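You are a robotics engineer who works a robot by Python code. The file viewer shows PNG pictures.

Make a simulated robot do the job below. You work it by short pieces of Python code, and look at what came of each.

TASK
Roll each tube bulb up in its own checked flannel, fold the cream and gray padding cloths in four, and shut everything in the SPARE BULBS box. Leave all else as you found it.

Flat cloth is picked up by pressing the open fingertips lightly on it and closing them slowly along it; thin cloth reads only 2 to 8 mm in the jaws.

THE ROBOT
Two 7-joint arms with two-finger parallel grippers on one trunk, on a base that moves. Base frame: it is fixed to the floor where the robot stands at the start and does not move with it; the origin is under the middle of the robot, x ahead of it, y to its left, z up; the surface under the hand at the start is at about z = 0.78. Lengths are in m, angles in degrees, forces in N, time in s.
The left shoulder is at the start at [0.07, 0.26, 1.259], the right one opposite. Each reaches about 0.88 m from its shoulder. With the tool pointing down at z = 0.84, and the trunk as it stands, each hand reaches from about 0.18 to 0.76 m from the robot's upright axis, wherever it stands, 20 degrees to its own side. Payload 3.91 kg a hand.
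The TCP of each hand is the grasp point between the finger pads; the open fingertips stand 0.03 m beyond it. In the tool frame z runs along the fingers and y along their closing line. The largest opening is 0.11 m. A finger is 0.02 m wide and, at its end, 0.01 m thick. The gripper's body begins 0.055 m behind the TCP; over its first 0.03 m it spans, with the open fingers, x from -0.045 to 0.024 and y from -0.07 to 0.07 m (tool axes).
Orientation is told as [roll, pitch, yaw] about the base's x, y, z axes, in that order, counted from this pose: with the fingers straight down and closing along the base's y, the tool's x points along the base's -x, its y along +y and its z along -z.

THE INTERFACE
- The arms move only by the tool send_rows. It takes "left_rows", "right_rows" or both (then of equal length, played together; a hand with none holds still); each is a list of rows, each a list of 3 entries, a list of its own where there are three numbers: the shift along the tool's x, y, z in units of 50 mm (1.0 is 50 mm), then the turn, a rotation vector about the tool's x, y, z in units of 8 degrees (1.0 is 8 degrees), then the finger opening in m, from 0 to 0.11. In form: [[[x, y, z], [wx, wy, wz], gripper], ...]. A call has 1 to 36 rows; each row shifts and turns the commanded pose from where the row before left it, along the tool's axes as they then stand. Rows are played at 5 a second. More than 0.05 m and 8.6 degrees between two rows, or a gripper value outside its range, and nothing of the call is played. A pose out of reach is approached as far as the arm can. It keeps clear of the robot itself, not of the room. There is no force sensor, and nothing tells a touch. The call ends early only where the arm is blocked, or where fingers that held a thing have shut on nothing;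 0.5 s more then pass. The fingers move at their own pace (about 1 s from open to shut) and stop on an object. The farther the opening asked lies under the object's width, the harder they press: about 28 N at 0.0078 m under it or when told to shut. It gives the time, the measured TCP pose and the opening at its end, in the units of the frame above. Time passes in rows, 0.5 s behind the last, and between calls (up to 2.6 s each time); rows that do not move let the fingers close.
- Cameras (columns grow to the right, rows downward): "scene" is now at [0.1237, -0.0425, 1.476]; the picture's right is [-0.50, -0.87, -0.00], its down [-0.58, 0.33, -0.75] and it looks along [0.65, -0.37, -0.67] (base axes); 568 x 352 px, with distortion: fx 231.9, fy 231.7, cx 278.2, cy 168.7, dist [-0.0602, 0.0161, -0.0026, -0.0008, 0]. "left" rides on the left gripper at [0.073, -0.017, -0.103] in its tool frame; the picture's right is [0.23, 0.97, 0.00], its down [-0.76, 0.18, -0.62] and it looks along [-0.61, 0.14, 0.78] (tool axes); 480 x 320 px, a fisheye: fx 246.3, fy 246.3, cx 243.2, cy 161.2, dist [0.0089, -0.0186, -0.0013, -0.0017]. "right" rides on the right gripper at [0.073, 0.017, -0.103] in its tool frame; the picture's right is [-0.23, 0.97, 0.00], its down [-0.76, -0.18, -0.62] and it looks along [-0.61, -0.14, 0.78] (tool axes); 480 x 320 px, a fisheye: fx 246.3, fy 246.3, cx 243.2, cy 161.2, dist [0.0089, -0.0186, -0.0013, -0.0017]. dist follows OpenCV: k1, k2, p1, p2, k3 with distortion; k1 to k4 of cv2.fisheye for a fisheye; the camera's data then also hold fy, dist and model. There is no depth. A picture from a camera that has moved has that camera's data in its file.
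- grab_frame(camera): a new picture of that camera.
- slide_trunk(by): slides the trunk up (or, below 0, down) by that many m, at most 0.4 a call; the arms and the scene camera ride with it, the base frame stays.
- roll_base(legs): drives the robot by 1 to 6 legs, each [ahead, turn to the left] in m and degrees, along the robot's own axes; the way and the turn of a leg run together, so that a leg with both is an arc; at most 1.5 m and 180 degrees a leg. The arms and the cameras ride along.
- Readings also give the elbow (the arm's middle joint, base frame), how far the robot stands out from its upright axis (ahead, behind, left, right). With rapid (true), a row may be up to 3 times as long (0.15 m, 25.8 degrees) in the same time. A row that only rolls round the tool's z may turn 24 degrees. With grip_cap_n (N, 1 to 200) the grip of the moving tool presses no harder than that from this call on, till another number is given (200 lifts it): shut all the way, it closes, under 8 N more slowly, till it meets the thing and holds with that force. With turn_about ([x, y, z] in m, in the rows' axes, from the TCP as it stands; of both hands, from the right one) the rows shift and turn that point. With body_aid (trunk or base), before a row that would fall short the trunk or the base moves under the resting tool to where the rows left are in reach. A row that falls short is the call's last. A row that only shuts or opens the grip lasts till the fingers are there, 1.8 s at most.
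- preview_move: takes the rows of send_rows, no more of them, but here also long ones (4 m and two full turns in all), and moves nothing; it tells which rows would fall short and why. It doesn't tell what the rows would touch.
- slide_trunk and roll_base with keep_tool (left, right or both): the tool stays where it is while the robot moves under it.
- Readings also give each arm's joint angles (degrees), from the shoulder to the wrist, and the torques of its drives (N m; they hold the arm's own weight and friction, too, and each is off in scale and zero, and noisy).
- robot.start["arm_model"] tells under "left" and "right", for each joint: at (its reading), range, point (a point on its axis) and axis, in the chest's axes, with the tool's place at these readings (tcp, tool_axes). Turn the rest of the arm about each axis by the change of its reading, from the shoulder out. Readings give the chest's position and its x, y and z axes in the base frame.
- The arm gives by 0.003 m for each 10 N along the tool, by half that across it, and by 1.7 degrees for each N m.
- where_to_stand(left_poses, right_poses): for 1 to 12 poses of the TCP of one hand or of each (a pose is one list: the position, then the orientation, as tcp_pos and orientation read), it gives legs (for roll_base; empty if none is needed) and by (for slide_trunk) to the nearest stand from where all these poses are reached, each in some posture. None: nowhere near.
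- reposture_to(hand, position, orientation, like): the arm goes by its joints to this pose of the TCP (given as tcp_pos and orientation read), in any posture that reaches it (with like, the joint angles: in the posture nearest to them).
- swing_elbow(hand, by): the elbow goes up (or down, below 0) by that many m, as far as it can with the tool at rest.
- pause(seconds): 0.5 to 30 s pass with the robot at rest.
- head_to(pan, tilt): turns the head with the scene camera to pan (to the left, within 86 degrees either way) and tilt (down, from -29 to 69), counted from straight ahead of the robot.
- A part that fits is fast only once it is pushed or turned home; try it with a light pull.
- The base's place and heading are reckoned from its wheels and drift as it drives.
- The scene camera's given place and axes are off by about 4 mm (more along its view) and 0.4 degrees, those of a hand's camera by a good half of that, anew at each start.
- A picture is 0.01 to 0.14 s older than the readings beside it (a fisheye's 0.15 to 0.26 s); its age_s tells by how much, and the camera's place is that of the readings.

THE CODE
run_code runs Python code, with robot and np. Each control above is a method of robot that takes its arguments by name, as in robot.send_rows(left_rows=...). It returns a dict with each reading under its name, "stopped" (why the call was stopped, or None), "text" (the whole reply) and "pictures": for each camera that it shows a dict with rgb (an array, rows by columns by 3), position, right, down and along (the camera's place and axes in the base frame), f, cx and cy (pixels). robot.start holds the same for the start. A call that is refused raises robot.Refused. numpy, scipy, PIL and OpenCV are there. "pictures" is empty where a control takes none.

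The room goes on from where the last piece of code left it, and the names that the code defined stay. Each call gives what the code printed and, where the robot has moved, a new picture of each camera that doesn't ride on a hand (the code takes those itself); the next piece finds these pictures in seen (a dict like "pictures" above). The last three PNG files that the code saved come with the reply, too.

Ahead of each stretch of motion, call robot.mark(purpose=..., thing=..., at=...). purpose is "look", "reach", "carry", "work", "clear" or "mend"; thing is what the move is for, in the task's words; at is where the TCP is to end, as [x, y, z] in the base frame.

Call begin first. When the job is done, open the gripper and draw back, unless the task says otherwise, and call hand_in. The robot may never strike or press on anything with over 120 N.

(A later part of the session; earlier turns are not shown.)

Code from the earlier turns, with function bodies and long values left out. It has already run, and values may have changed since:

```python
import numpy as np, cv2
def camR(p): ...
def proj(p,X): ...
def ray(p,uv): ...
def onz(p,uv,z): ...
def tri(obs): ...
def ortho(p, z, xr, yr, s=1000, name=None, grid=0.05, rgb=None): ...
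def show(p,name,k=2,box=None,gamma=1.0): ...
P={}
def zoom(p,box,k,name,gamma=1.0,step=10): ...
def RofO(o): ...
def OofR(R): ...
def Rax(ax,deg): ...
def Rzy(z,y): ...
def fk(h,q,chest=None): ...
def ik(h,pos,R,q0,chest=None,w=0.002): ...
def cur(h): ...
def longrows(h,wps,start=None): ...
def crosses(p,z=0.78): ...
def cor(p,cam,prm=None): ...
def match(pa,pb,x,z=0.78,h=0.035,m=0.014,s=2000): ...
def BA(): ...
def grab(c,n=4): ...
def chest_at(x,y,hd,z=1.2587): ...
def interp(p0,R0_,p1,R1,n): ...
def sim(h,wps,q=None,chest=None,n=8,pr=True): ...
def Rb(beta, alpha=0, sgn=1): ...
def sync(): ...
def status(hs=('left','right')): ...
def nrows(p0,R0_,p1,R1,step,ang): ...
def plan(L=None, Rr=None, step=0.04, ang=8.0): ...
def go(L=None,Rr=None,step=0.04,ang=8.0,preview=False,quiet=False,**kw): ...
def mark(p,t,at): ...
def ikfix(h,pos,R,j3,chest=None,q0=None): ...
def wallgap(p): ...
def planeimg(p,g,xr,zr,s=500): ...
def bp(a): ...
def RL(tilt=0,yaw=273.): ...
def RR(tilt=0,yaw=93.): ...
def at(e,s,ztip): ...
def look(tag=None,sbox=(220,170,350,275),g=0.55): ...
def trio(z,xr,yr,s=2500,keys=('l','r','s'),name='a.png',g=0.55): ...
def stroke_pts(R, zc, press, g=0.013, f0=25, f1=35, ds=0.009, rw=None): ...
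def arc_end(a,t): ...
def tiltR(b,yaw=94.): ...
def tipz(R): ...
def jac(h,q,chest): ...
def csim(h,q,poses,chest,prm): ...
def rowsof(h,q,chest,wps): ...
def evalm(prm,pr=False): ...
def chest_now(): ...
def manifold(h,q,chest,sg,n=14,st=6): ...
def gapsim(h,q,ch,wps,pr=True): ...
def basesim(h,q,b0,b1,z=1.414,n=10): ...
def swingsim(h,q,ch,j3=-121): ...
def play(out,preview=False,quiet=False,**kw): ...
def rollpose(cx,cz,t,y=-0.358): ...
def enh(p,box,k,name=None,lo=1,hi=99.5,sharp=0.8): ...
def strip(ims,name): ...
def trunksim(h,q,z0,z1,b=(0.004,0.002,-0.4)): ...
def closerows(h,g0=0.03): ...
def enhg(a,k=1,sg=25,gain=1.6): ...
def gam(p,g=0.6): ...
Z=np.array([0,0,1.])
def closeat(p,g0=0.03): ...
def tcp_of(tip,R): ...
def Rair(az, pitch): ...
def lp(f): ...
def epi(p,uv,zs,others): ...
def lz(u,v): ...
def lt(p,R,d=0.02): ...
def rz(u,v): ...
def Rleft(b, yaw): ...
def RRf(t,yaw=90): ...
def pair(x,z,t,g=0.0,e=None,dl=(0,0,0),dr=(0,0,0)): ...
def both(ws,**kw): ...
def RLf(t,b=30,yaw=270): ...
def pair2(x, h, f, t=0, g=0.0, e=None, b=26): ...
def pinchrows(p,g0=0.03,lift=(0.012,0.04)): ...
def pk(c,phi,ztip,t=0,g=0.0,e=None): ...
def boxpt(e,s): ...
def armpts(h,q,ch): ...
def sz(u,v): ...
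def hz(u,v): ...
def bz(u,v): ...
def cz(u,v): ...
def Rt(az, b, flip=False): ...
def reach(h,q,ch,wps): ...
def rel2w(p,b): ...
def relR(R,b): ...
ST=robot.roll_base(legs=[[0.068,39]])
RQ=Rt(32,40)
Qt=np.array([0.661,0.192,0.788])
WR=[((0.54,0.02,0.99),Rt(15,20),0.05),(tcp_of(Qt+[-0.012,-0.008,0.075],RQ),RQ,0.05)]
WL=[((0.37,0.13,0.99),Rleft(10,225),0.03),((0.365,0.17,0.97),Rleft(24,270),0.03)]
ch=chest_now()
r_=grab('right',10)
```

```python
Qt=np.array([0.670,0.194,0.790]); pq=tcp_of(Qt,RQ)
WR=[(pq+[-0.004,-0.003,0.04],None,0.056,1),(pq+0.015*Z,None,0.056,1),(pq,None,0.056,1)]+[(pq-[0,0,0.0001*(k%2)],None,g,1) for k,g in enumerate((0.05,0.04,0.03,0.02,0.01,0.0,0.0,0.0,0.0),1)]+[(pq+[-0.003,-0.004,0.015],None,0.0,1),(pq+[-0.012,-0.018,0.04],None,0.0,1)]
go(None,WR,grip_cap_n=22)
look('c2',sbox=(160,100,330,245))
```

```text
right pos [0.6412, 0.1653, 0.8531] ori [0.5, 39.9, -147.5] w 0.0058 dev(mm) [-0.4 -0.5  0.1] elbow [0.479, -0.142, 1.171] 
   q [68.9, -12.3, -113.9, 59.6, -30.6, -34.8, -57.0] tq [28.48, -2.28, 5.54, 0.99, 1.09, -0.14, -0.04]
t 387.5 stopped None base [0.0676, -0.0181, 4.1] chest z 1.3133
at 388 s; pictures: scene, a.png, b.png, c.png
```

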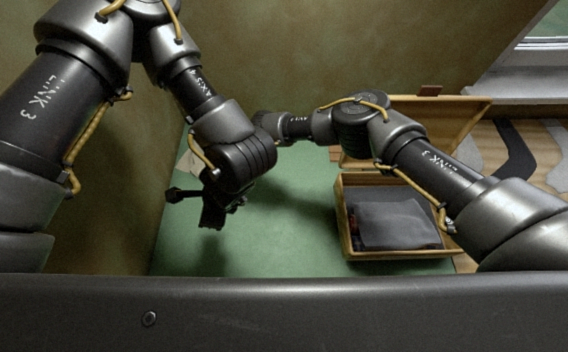

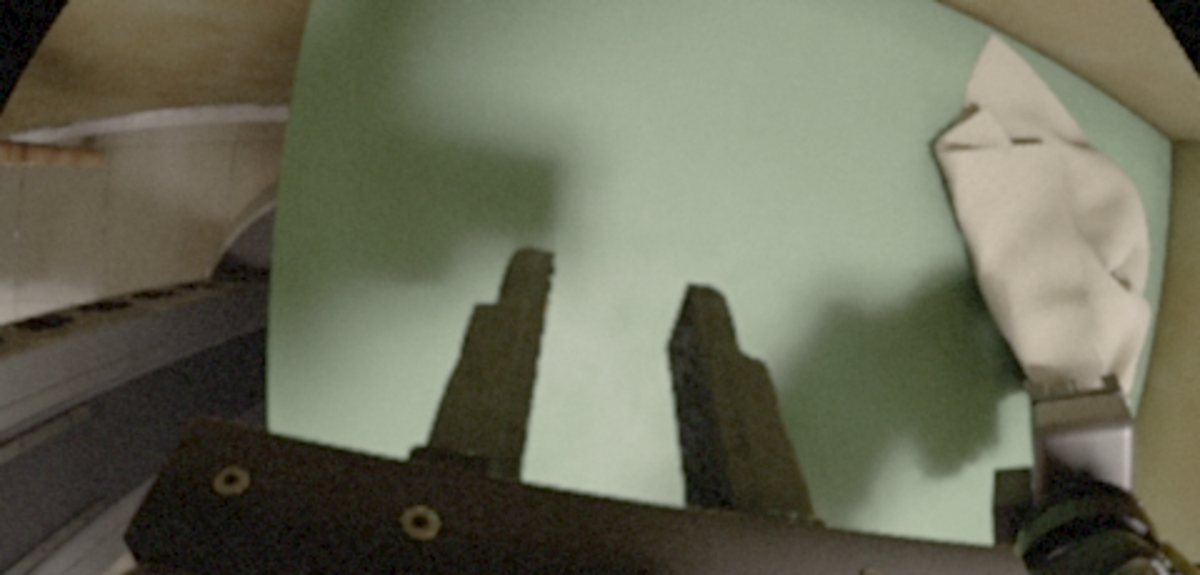

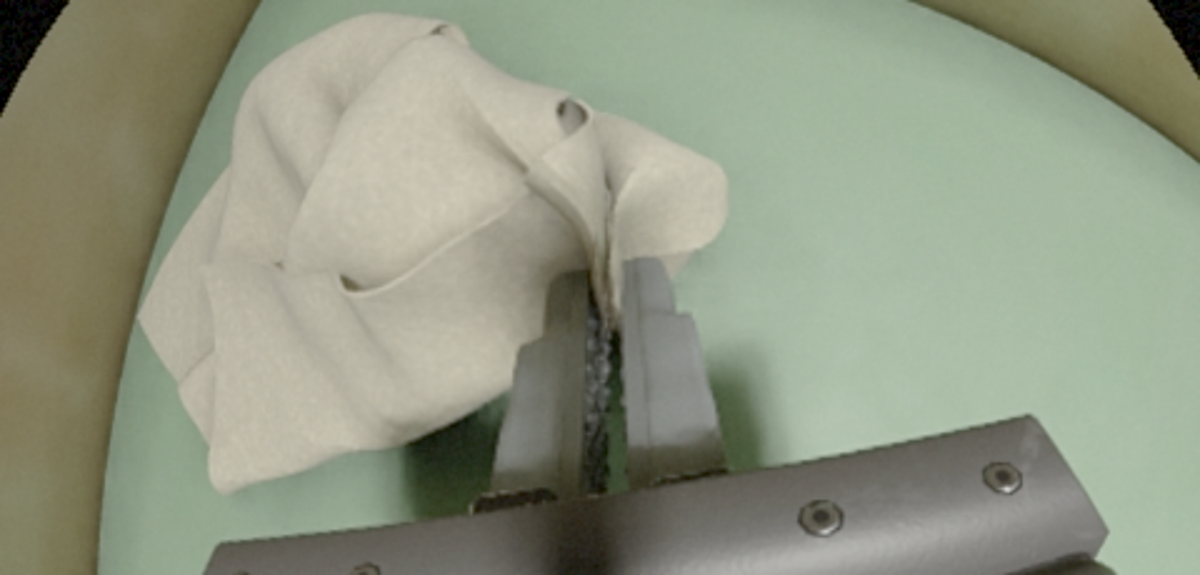

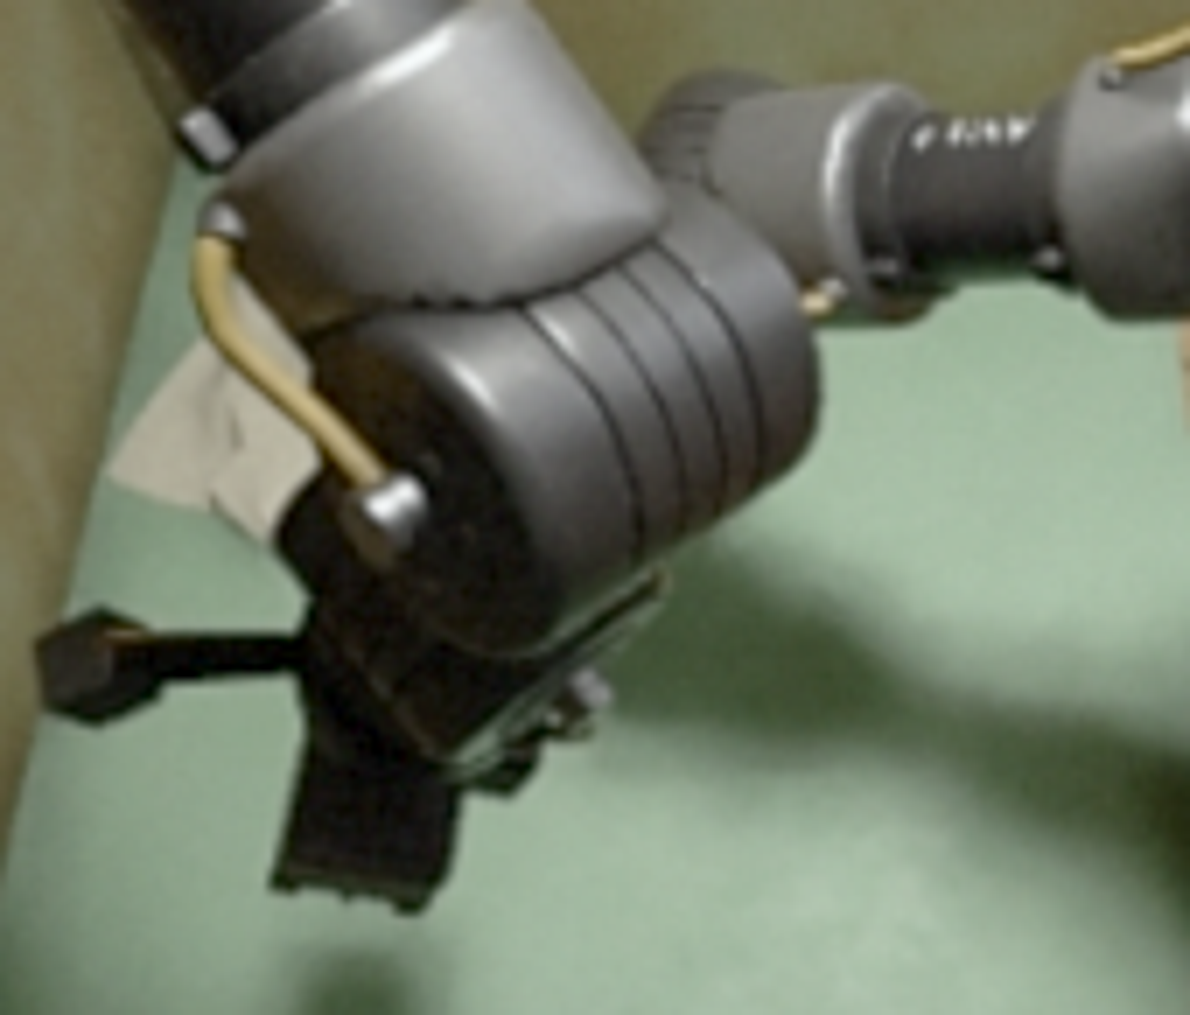

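```python
WR=[(tcp_of((0.57,0.06,0.845),Rt(30,25)),Rt(30,25),0.0),(tcp_of((0.46,-0.085,0.85),Rt(10,5)),Rt(10,5),0.0)]
WL=[((0.35,0.19,0.99),None,0.03),((0.345,0.20,1.0),None,0.03)]
reach('right',ST['right_joint angles'],chest_now(),[(w[0],w[1],0.03) for w in WR[:1]]);reach('right',ST['right_joint angles'],chest_now(),[(w[0],w[1],0.03) for w in WR])
mark('carry','cream padding cloth to the middle of the table',WR[-1][0])
go(None,WR,step=0.03)
look('c3',sbox=(160,100,340,260))
show(P['l'],'a.png',gamma=0.7,k=2.5); show(P['r'],'b.png',gamma=0.7,k=2.5)
```

```text
[  71.    2. -104.   89.  -59.  -40.  -37.] err 0.000 elbow [ 0.506 -0.231  1.182] wrist [0.49  0.014 1.044]
  [  78.   11. -113.  113.  -71.  -26.    5.] err 0.000 elbow [ 0.521 -0.293  1.225] wrist [ 0.441 -0.088  1.069]
right pos [0.4568, -0.0864, 0.8795] ori [0.1, 5.3, -169.7] w 0.0058 dev(mm) [-0.6 -0.9 -0.4] elbow [0.522, -0.291, 1.228] 
   q [79.0, 10.8, -114.4, 113.8, -70.3, -25.7, 5.3] tq [26.42, -0.05, 5.79, 2.12, -0.14, 0.17, -0.02]
t 390.5 stopped None base [0.0676, -0.0181, 4.1] chest z 1.3127
at 391 s; pictures: scene, c.png, a.png, b.png
```

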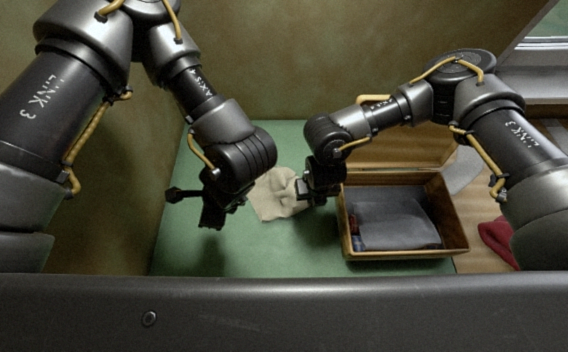

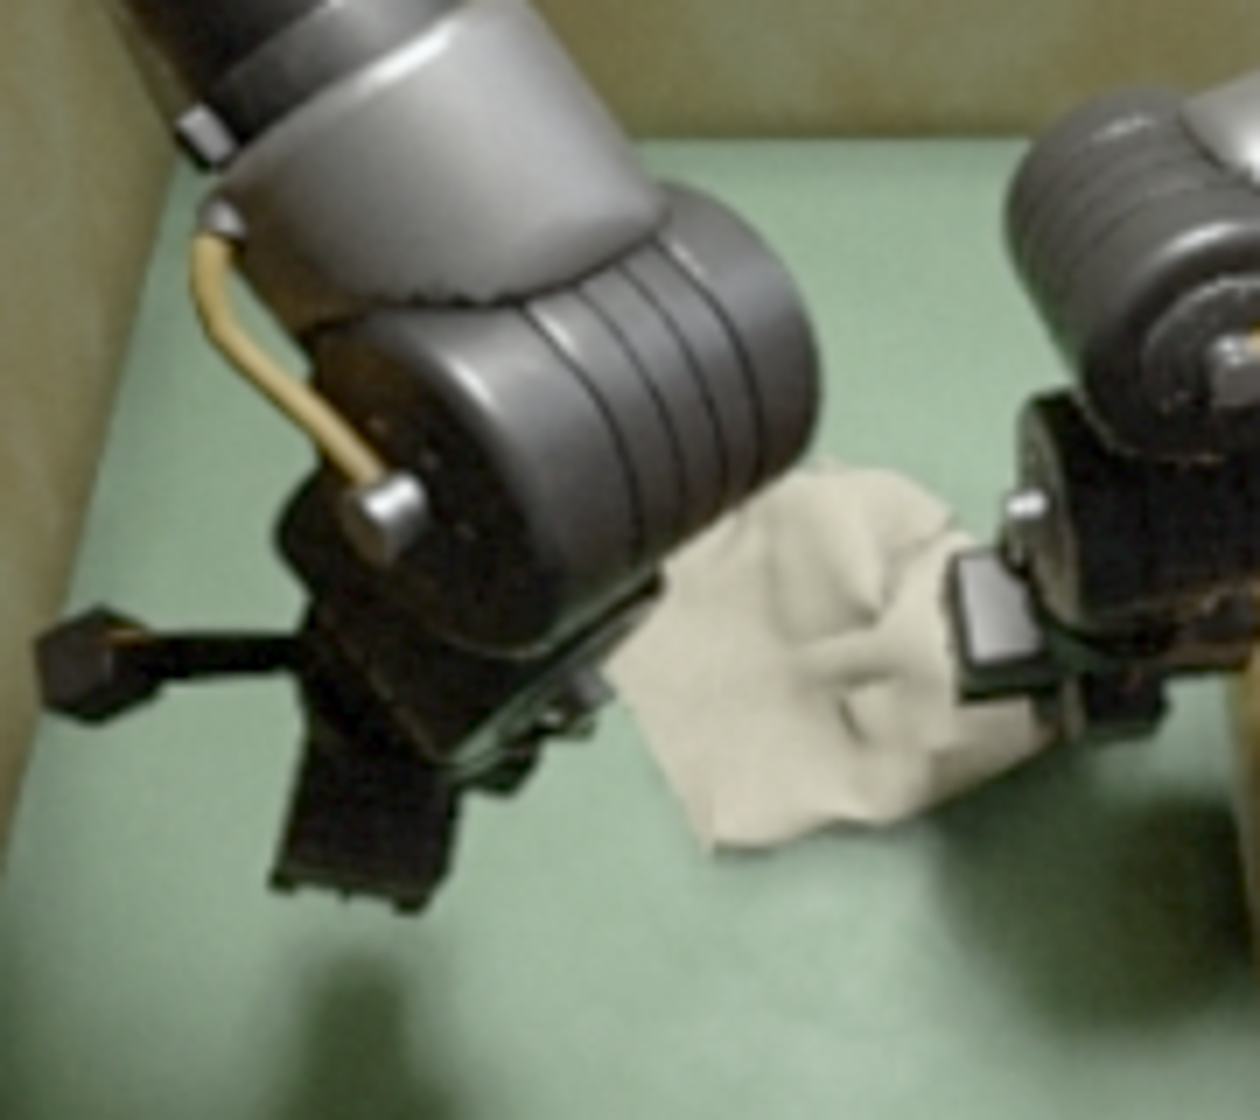

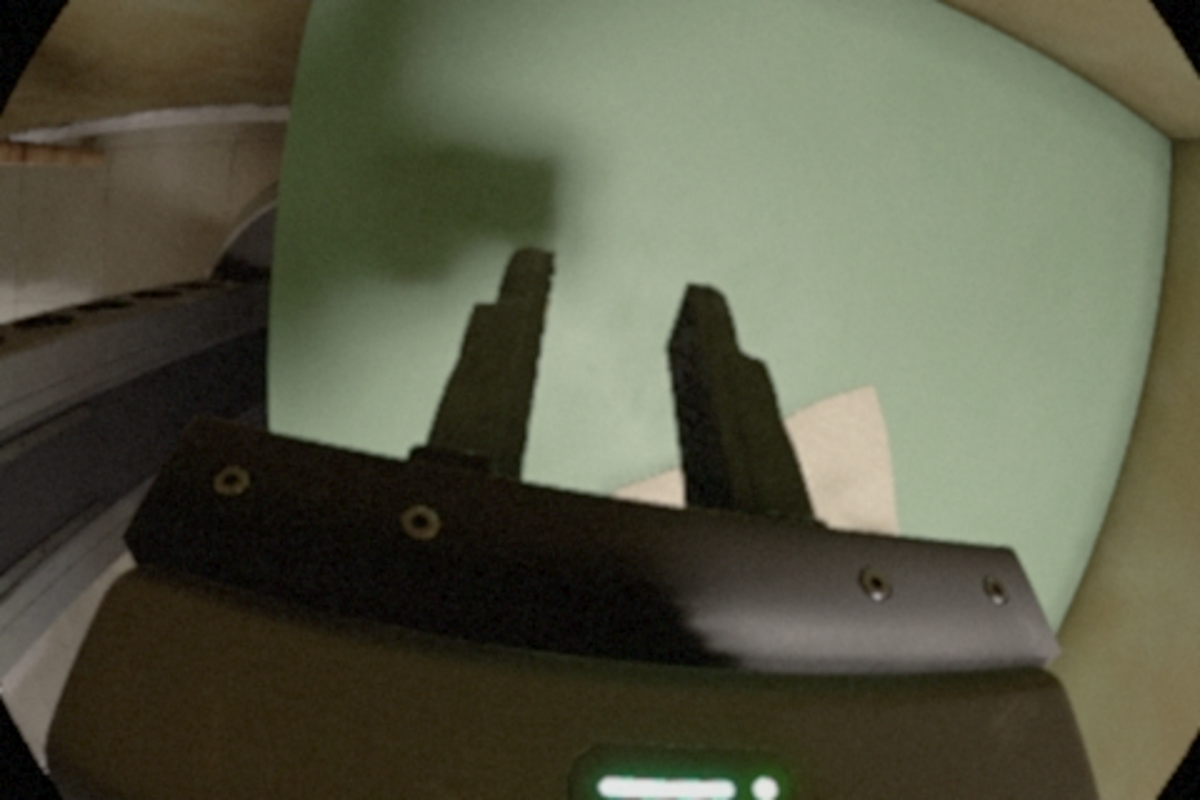

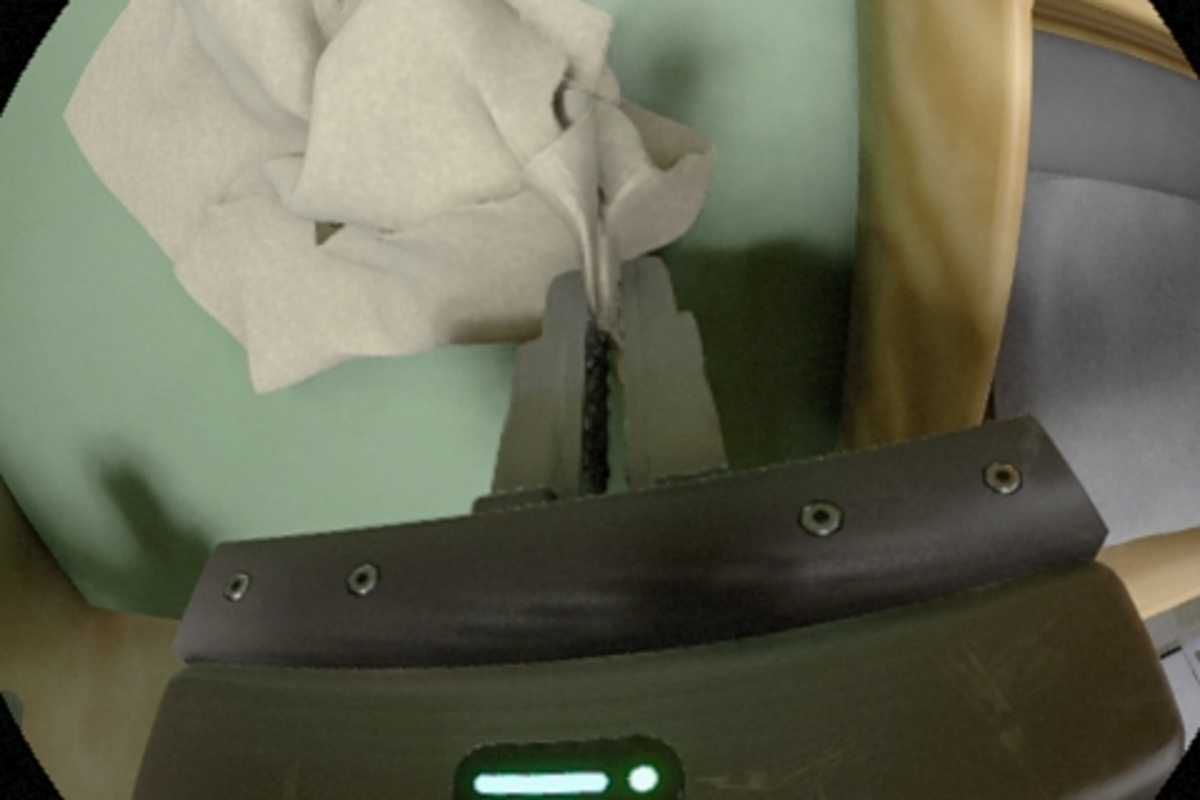

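```python
r_=grab('right',10); P['r']=r_; s=grab('scene',10); P['s']=s
ortho(r_,0.79,(0.36,0.66),(-0.14,0.20),s=3400,name='a.png',grid=0.02,rgb=enh(r_,(0,0,480,320),1,lo=45,hi=99.9,sharp=1.2))
ortho(s,0.79,(0.36,0.66),(-0.14,0.20),s=3400,name='b.png',grid=0.02,rgb=enh(s,(0,0,568,352),1,lo=60,hi=99.7,sharp=1.0))
enh(r_,(15,0,300,170),5,'c.png',lo=30,hi=99.8,sharp=1.2)
```

```text
at 391 s; pictures: a.png, b.png, c.png
```

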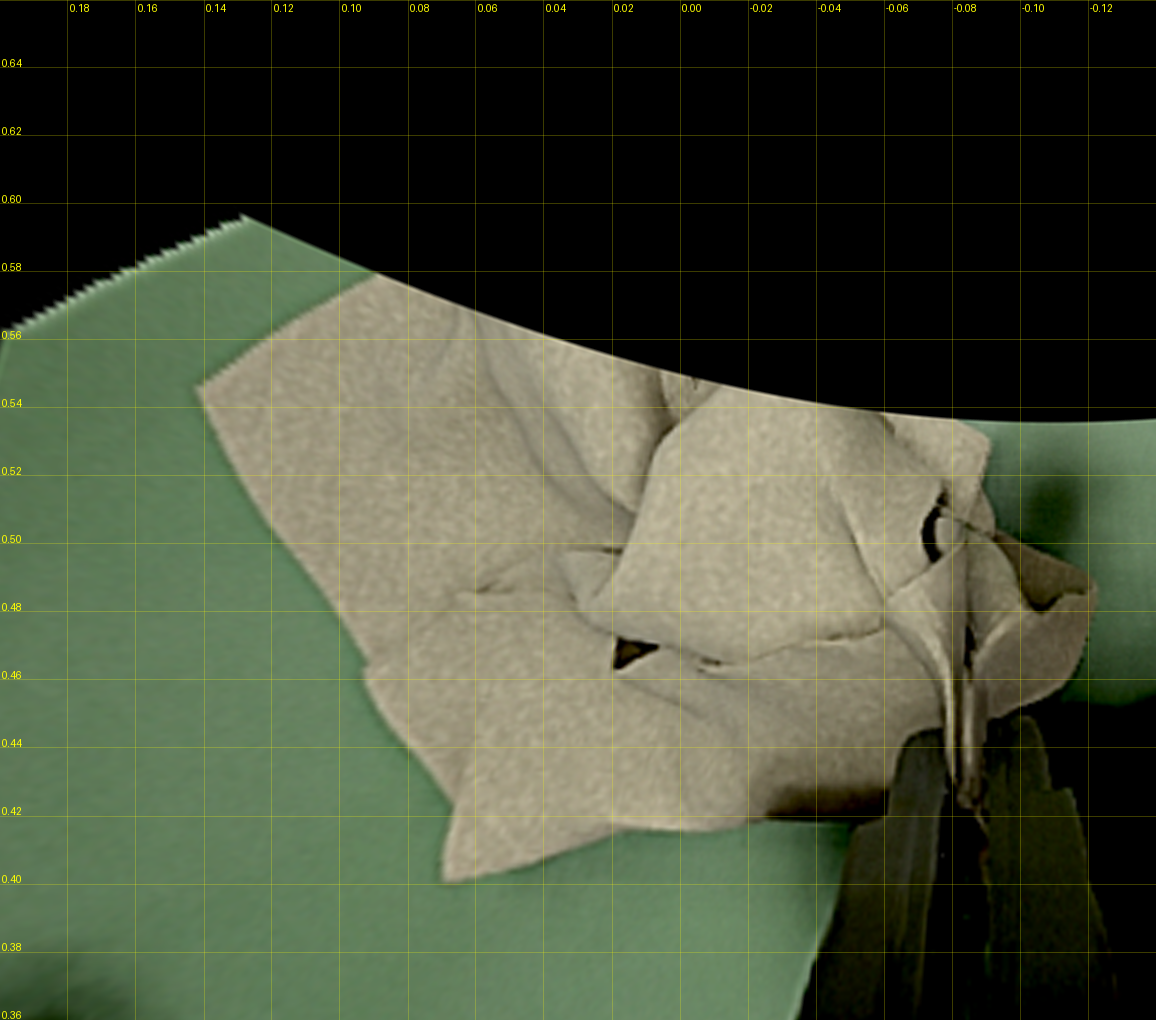

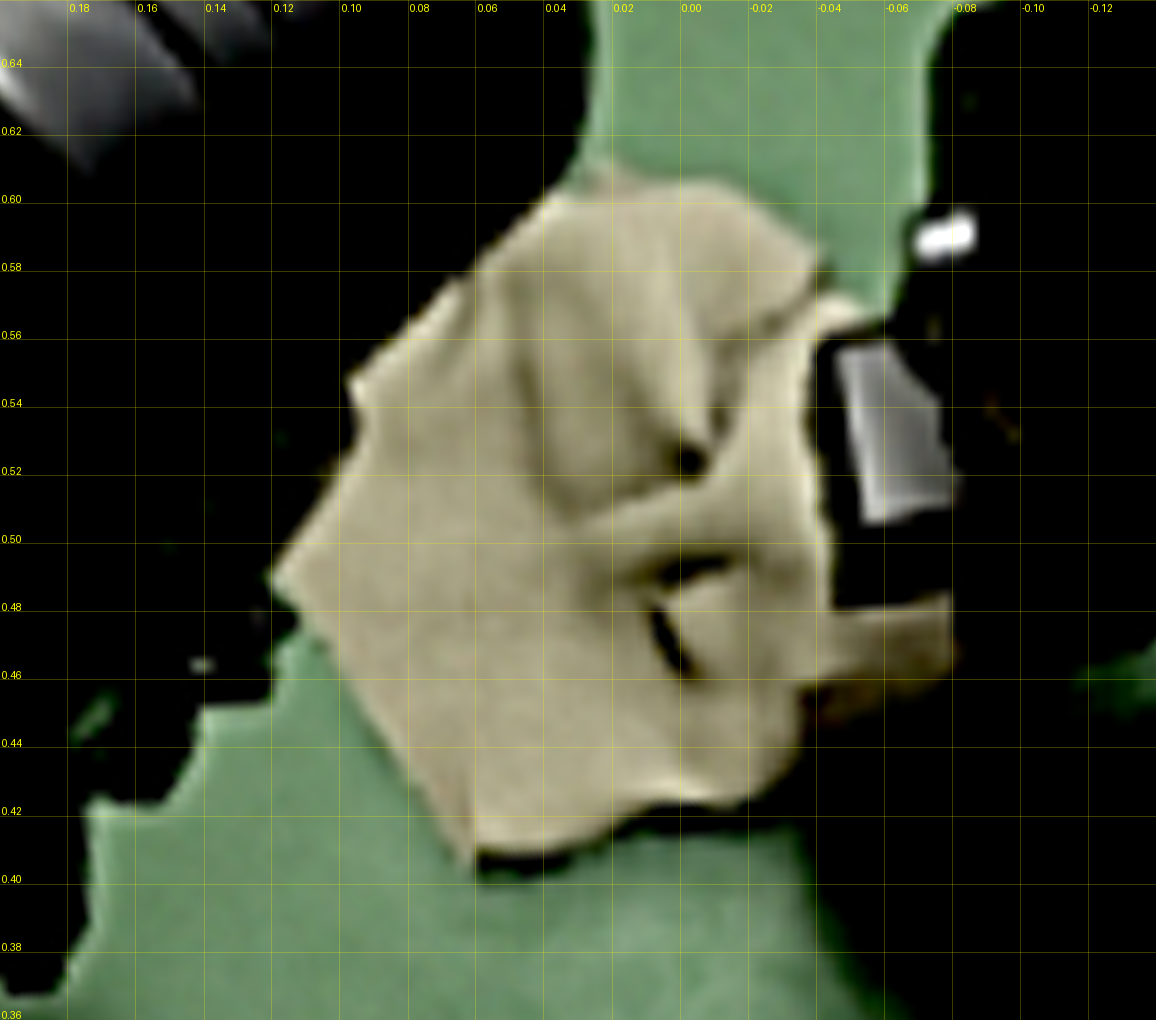

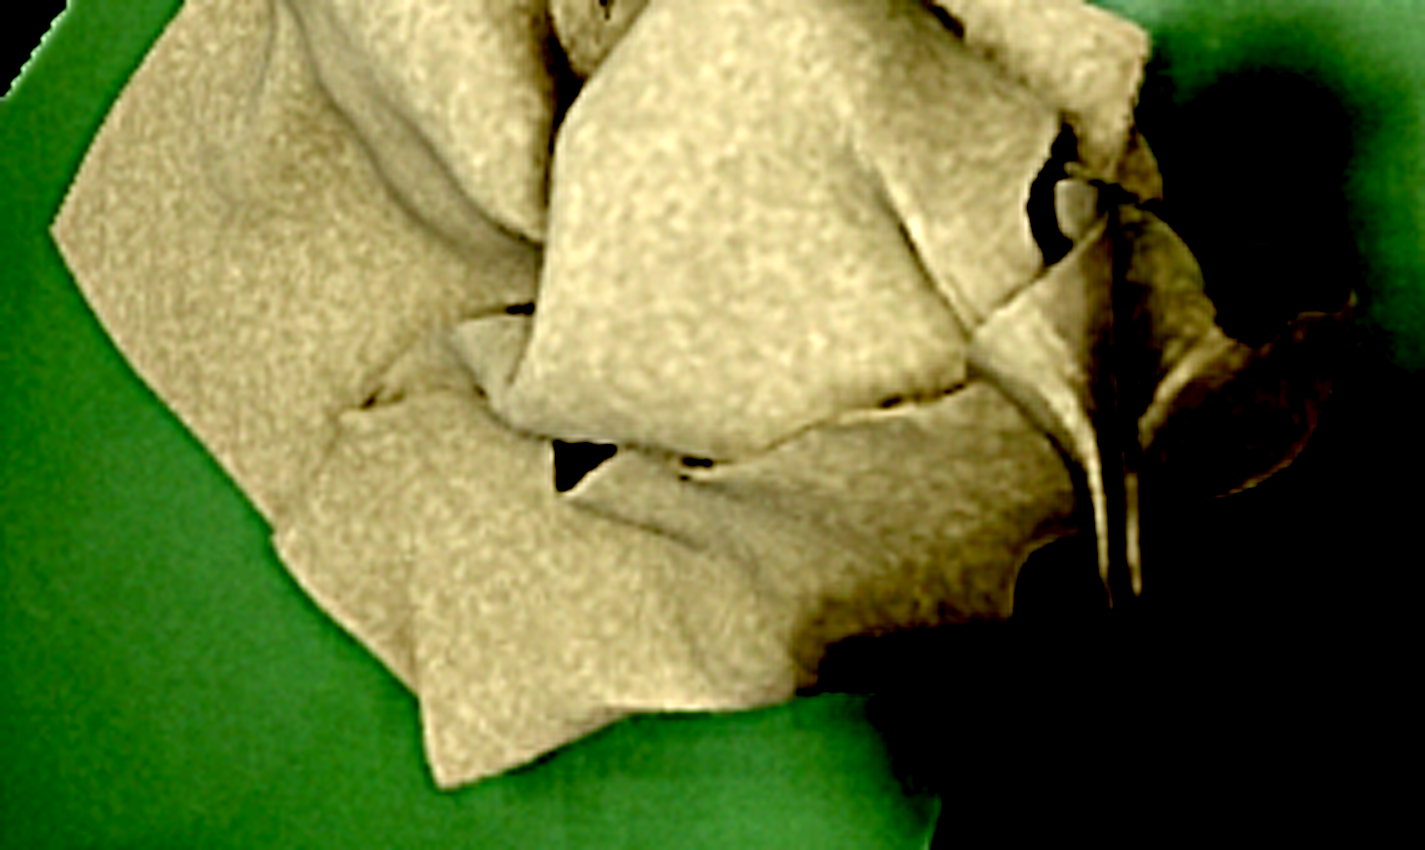

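```python
RT=Rleft(6,238); pT=tcp_of((0.557,0.122,0.79),RT); pT[2]=0.7792+tipz(RT)
WL=[((0.49,0.14,0.91),Rleft(12,250),0.03),(pT+0.035*Z,RT,0.03)]
gapsim('left',ST['left_joint angles'],chest_now(),[(w[0],w[1],0.03) for w in WL]+[(pT,RT,0.03)])
mark('reach','free corner of the cream padding cloth',pT)
go(WL)
l=grab('left',6); P['l']=l
ortho(l,0.783,(0.46,0.66),(0.0,0.18),s=5000,name='a.png',grid=0.02,rgb=gam(l))
show(l,'b.png',gamma=0.8,k=2.5)
```

```text
-> [  79.    3. -127.   80.  -56.   -9.   43.] elbow [0.487 0.269 1.223] gap min 0.123 end 0.123
left pos [0.5547, 0.1193, 0.8453] ori [0.1, 6.3, -122.2] w 0.0302 dev(mm) [-0.6 -0.   0.2] elbow [0.491, 0.278, 1.248] 
   q [82.5, 4.9, -124.4, 85.3, -59.0, -9.2, 45.9] tq [22.83, -0.54, 6.42, 0.25, -0.19, -0.17, 0.05]
t 392.7 stopped None base [0.0676, -0.0181, 4.1] chest z 1.3145
gap now 0.114 (predicted end 0.122, min 0.122)
at 393 s; pictures: scene, a.png, b.png
```

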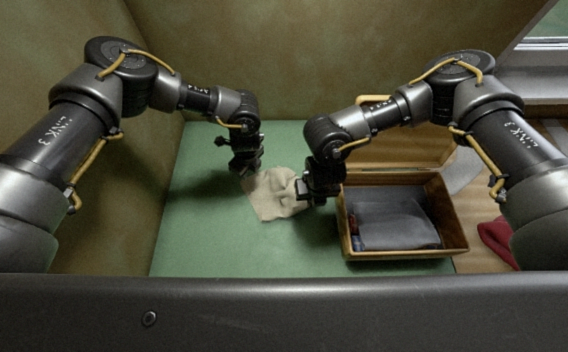

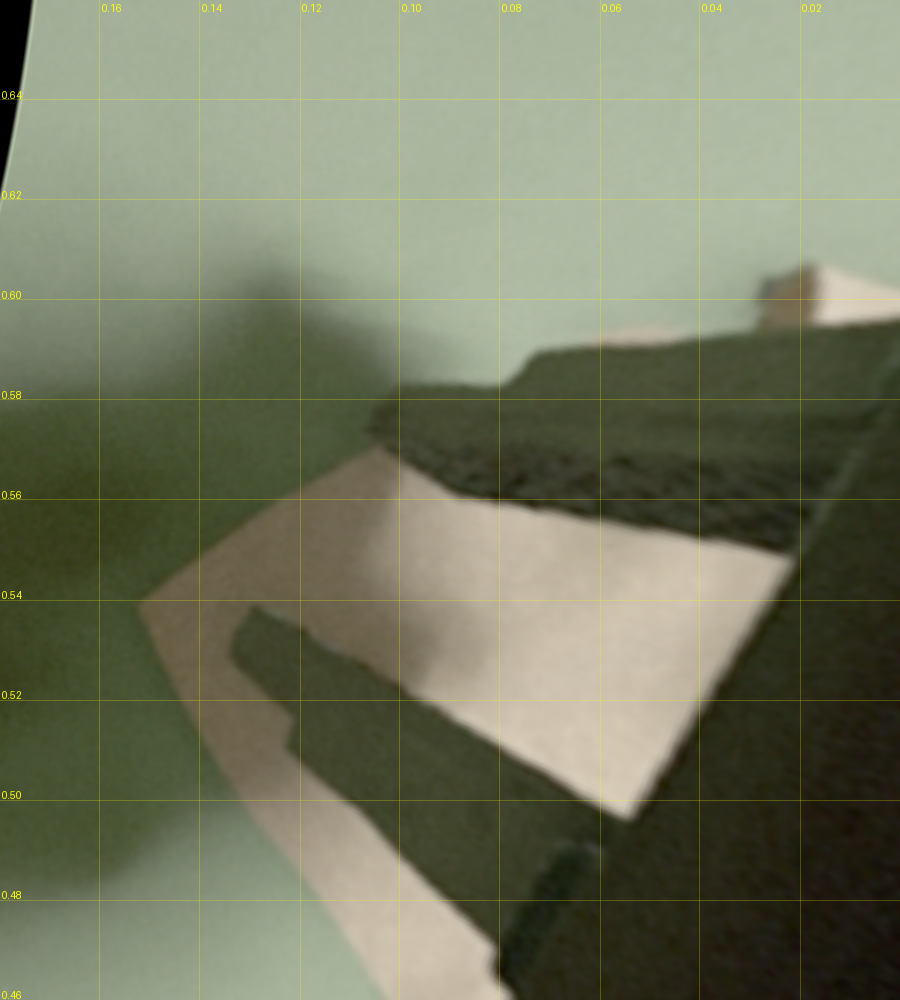

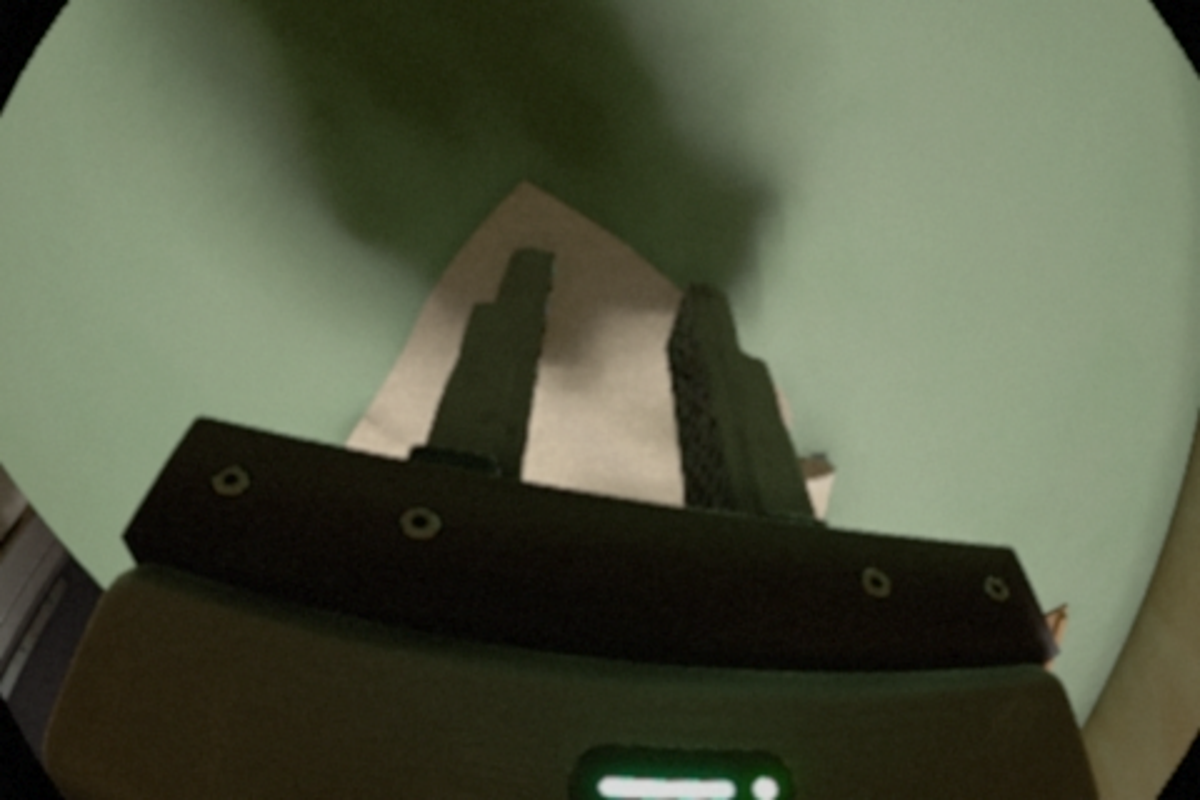

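```python
RT=Rleft(6,212); pT=tcp_of((0.537,0.1265,0.79),RT); pT[2]=0.779+tipz(RT)
WL=[(pT+0.016*Z,RT,0.03)]+pinchrows(pT)
gapsim('left',ST['left_joint angles'],chest_now(),[(pT+0.016*Z,RT,0.03),(pT,RT,0.03)])
go(WL,grip_cap_n=18)
look('c4',sbox=(180,120,340,260))
```

```text
-> [  78.    7. -125.   87.  -55.  -16.   19.] elbow [0.483 0.293 1.219] gap min 0.099 end 0.099
left pos [0.5339, 0.1249, 0.8497] ori [-0.1, 6.3, -147.8] w 0.0 dev(mm) [-0.4  0.1 -0.2] elbow [0.487, 0.304, 1.243] 
   q [81.8, 8.9, -121.5, 93.4, -60.3, -15.7, 23.0] tq [21.08, -1.16, 6.91, 0.18, -0.21, -0.02, -0.01]
t 402.3 stopped None base [0.0676, -0.0181, 4.1] chest z 1.3123
gap now 0.088 (predicted end 0.086, min 0.084)
at 402 s; pictures: scene, a.png, b.png, c.png
```

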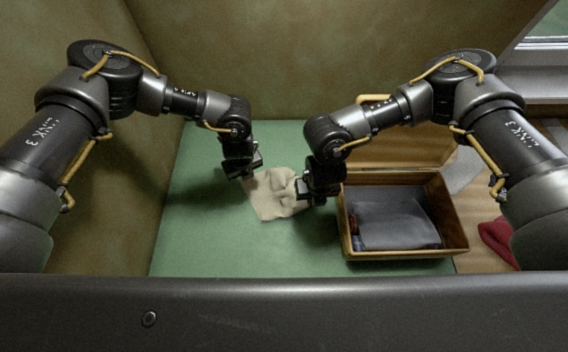

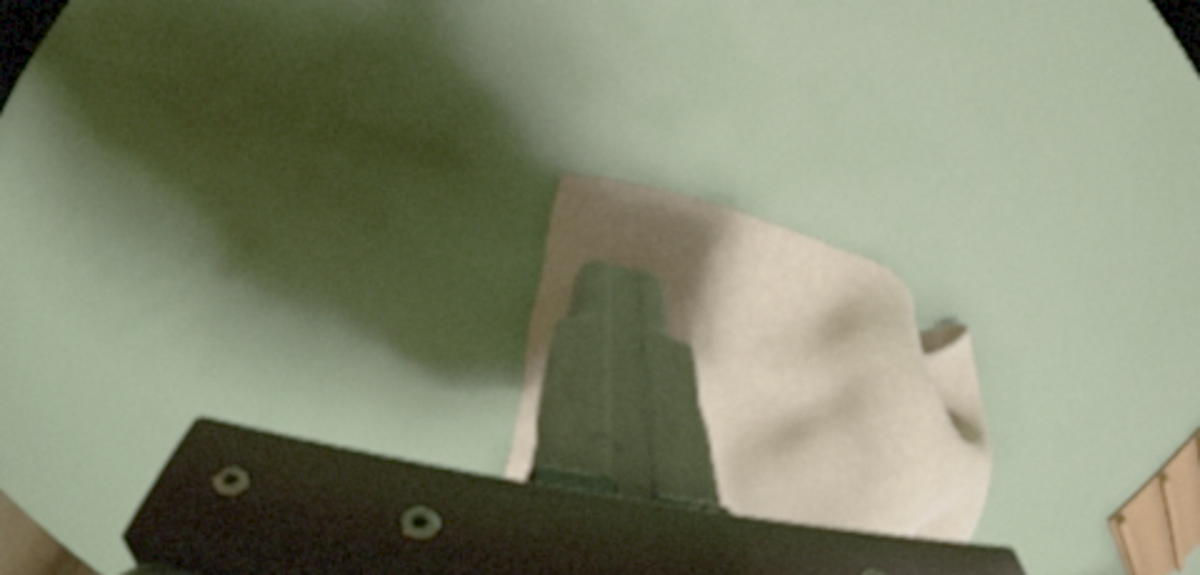

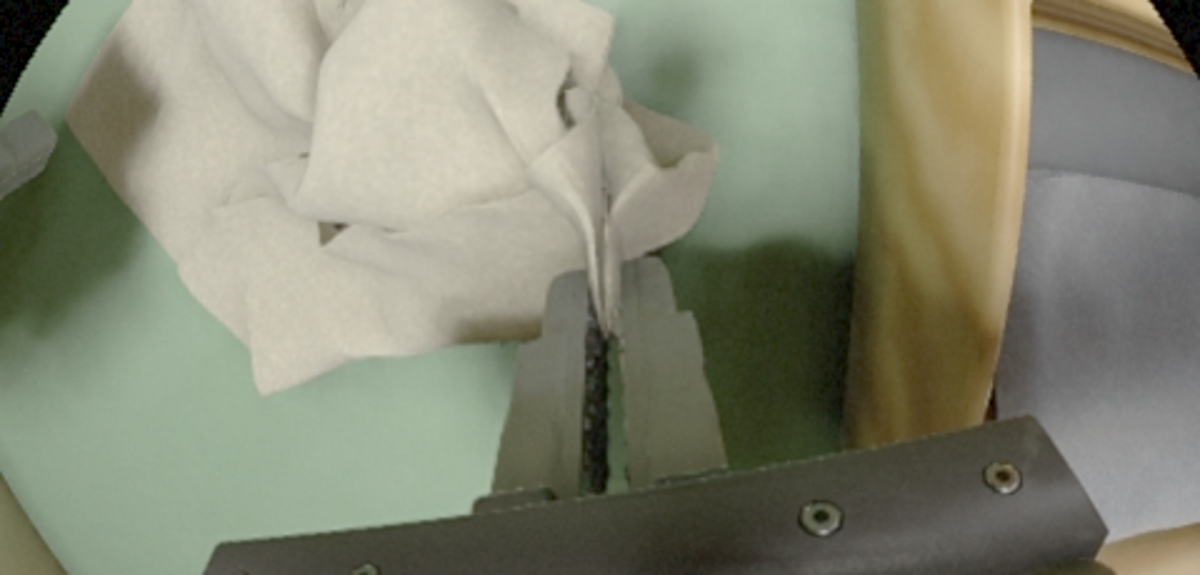

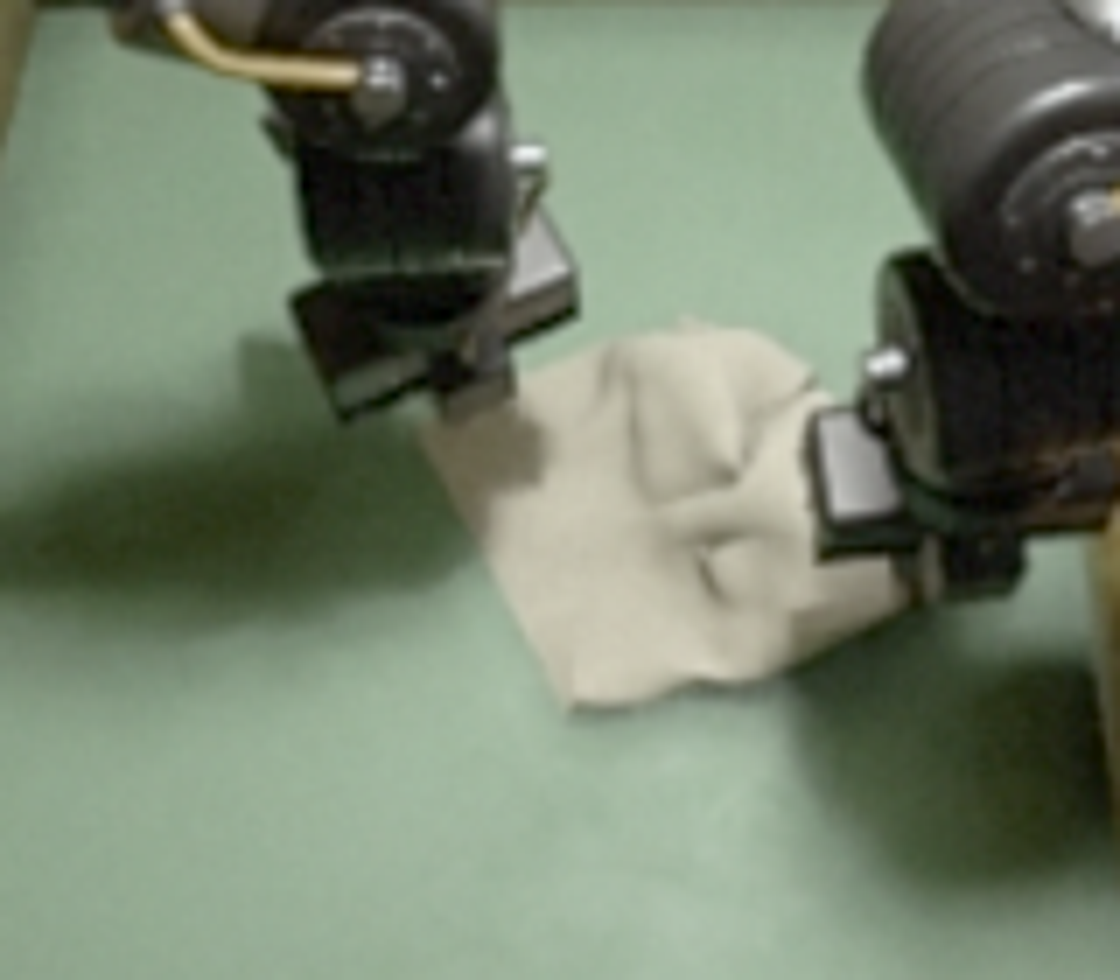

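```python
ortho(P['l'],0.783,(0.46,0.66),(0.0,0.18),s=5000,name='a.png',grid=0.02,rgb=gam(P['l']))
RT=Rleft(4,212); pT=tcp_of((0.537,0.122,0.79),RT); pT[2]=0.7785+tipz(RT)
mark('mend','free corner of the cream padding cloth',pT)
gapsim('left',ST['left_joint angles'],chest_now(),[(pT+0.016*Z,RT,0.03),(pT,RT,0.03)])
go([(pT+0.03*Z,RT,0.02,1),(pT+0.02*Z,RT,0.036,1),(pT+0.012*Z,None,0.036,1),(pT+0.005*Z,None,0.036,1),(pT,None,0.036,1)])
l=grab('left',2); show(l,'b.png',gamma=0.7,box=(120,20,400,200),k=4)
```

```text
-> [  77.    8. -122.   86.  -57.  -15.   17.] elbow [0.481 0.299 1.21 ] gap min 0.092 end 0.093
left pos [0.535, 0.1201, 0.812] ori [0.1, 4.2, -147.8] w 0.036 dev(mm) [-0.2 -0.8  2.9] elbow [0.482, 0.298, 1.213] 
   q [77.3, 8.0, -122.3, 86.2, -56.4, -14.5, 17.4] tq [17.6, -1.83, 5.1, 0.44, 0.02, 0.31, 0.11]
t 403.8 stopped None base [0.0676, -0.0181, 4.1] chest z 1.3125
gap now 0.094 (predicted end 0.092, min 0.089)
at 404 s; pictures: scene, a.png, b.png
```

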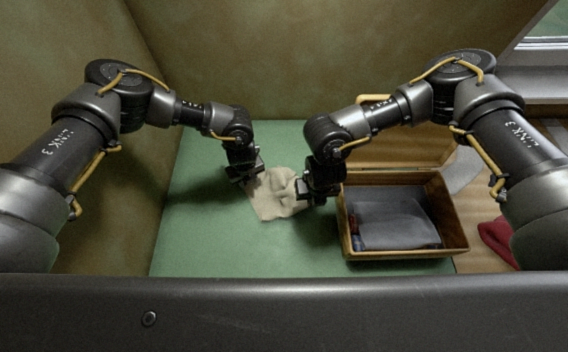

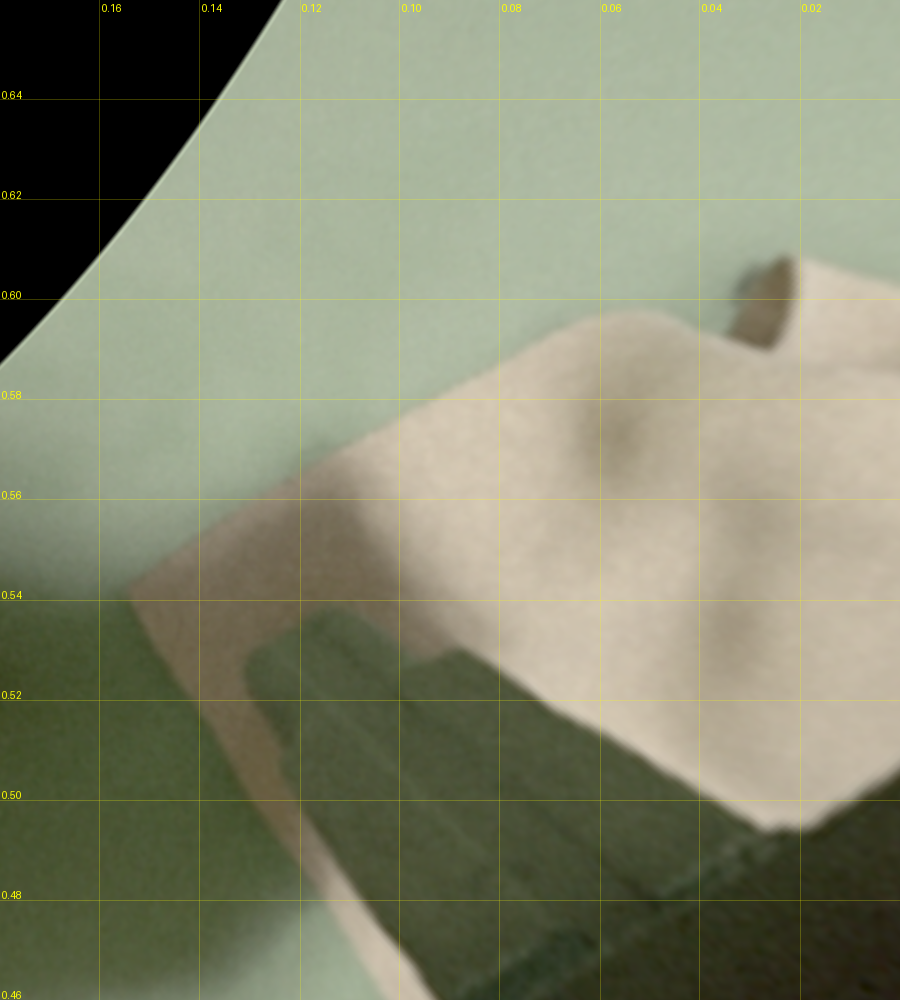

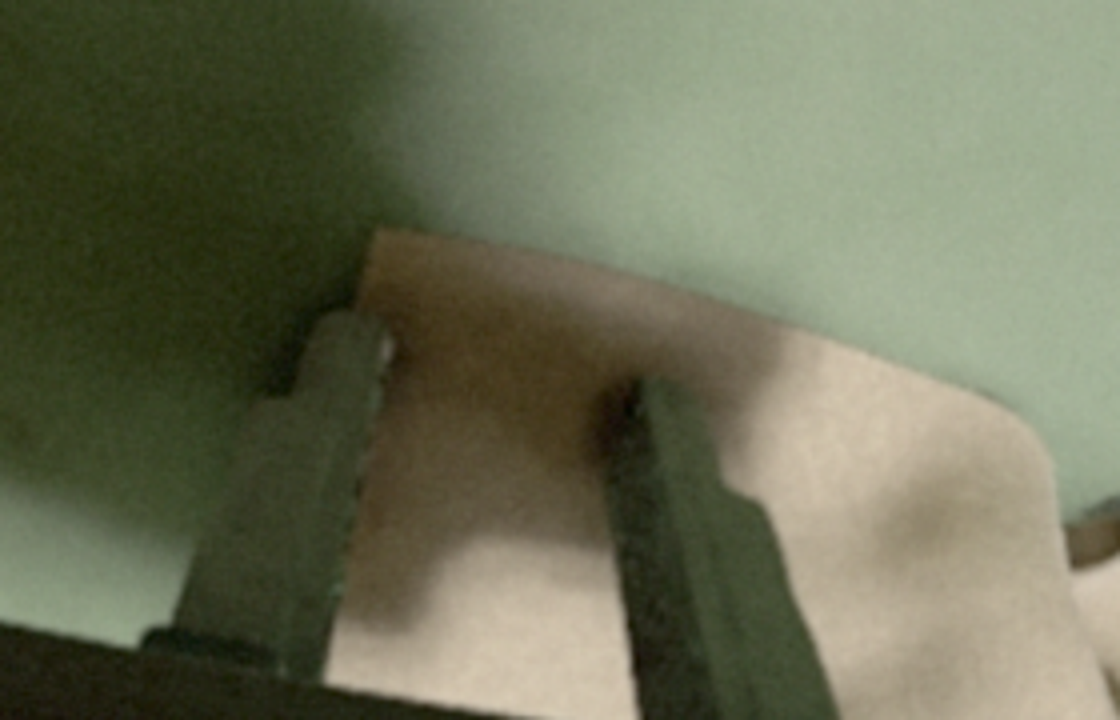

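```python
p=pT+0.0013*Z
WL=[(p,None,0.036,1)]+[(p-[0,0,0.0001*(k%2)],None,float(g),1) for k,g in enumerate((0.032,0.028,0.024,0.020,0.016,0.012,0.0,0.0,0.0,0.0),1)]+[(p+0.012*Z,None,0.0,1),(p+0.04*Z,None,0.0,1)]
go(WL,grip_cap_n=18)
look('c5',sbox=(180,120,340,260))
```

```text
left pos [0.5348, 0.1212, 0.8507] ori [0.0, 4.0, -147.9] w 0.0024 dev(mm) [-0.4  0.3  0.3] elbow [0.487, 0.305, 1.244] 
   q [81.9, 9.2, -121.3, 92.2, -59.2, -12.9, 21.3] tq [22.36, -0.49, 6.27, -0.29, -0.1, -0.08, 0.03]
t 407.2 stopped None base [0.0676, -0.0181, 4.1] chest z 1.3128
gap now 0.087 (predicted end 0.085, min 0.083)
at 407 s; pictures: scene, a.png, b.png, c.png
```

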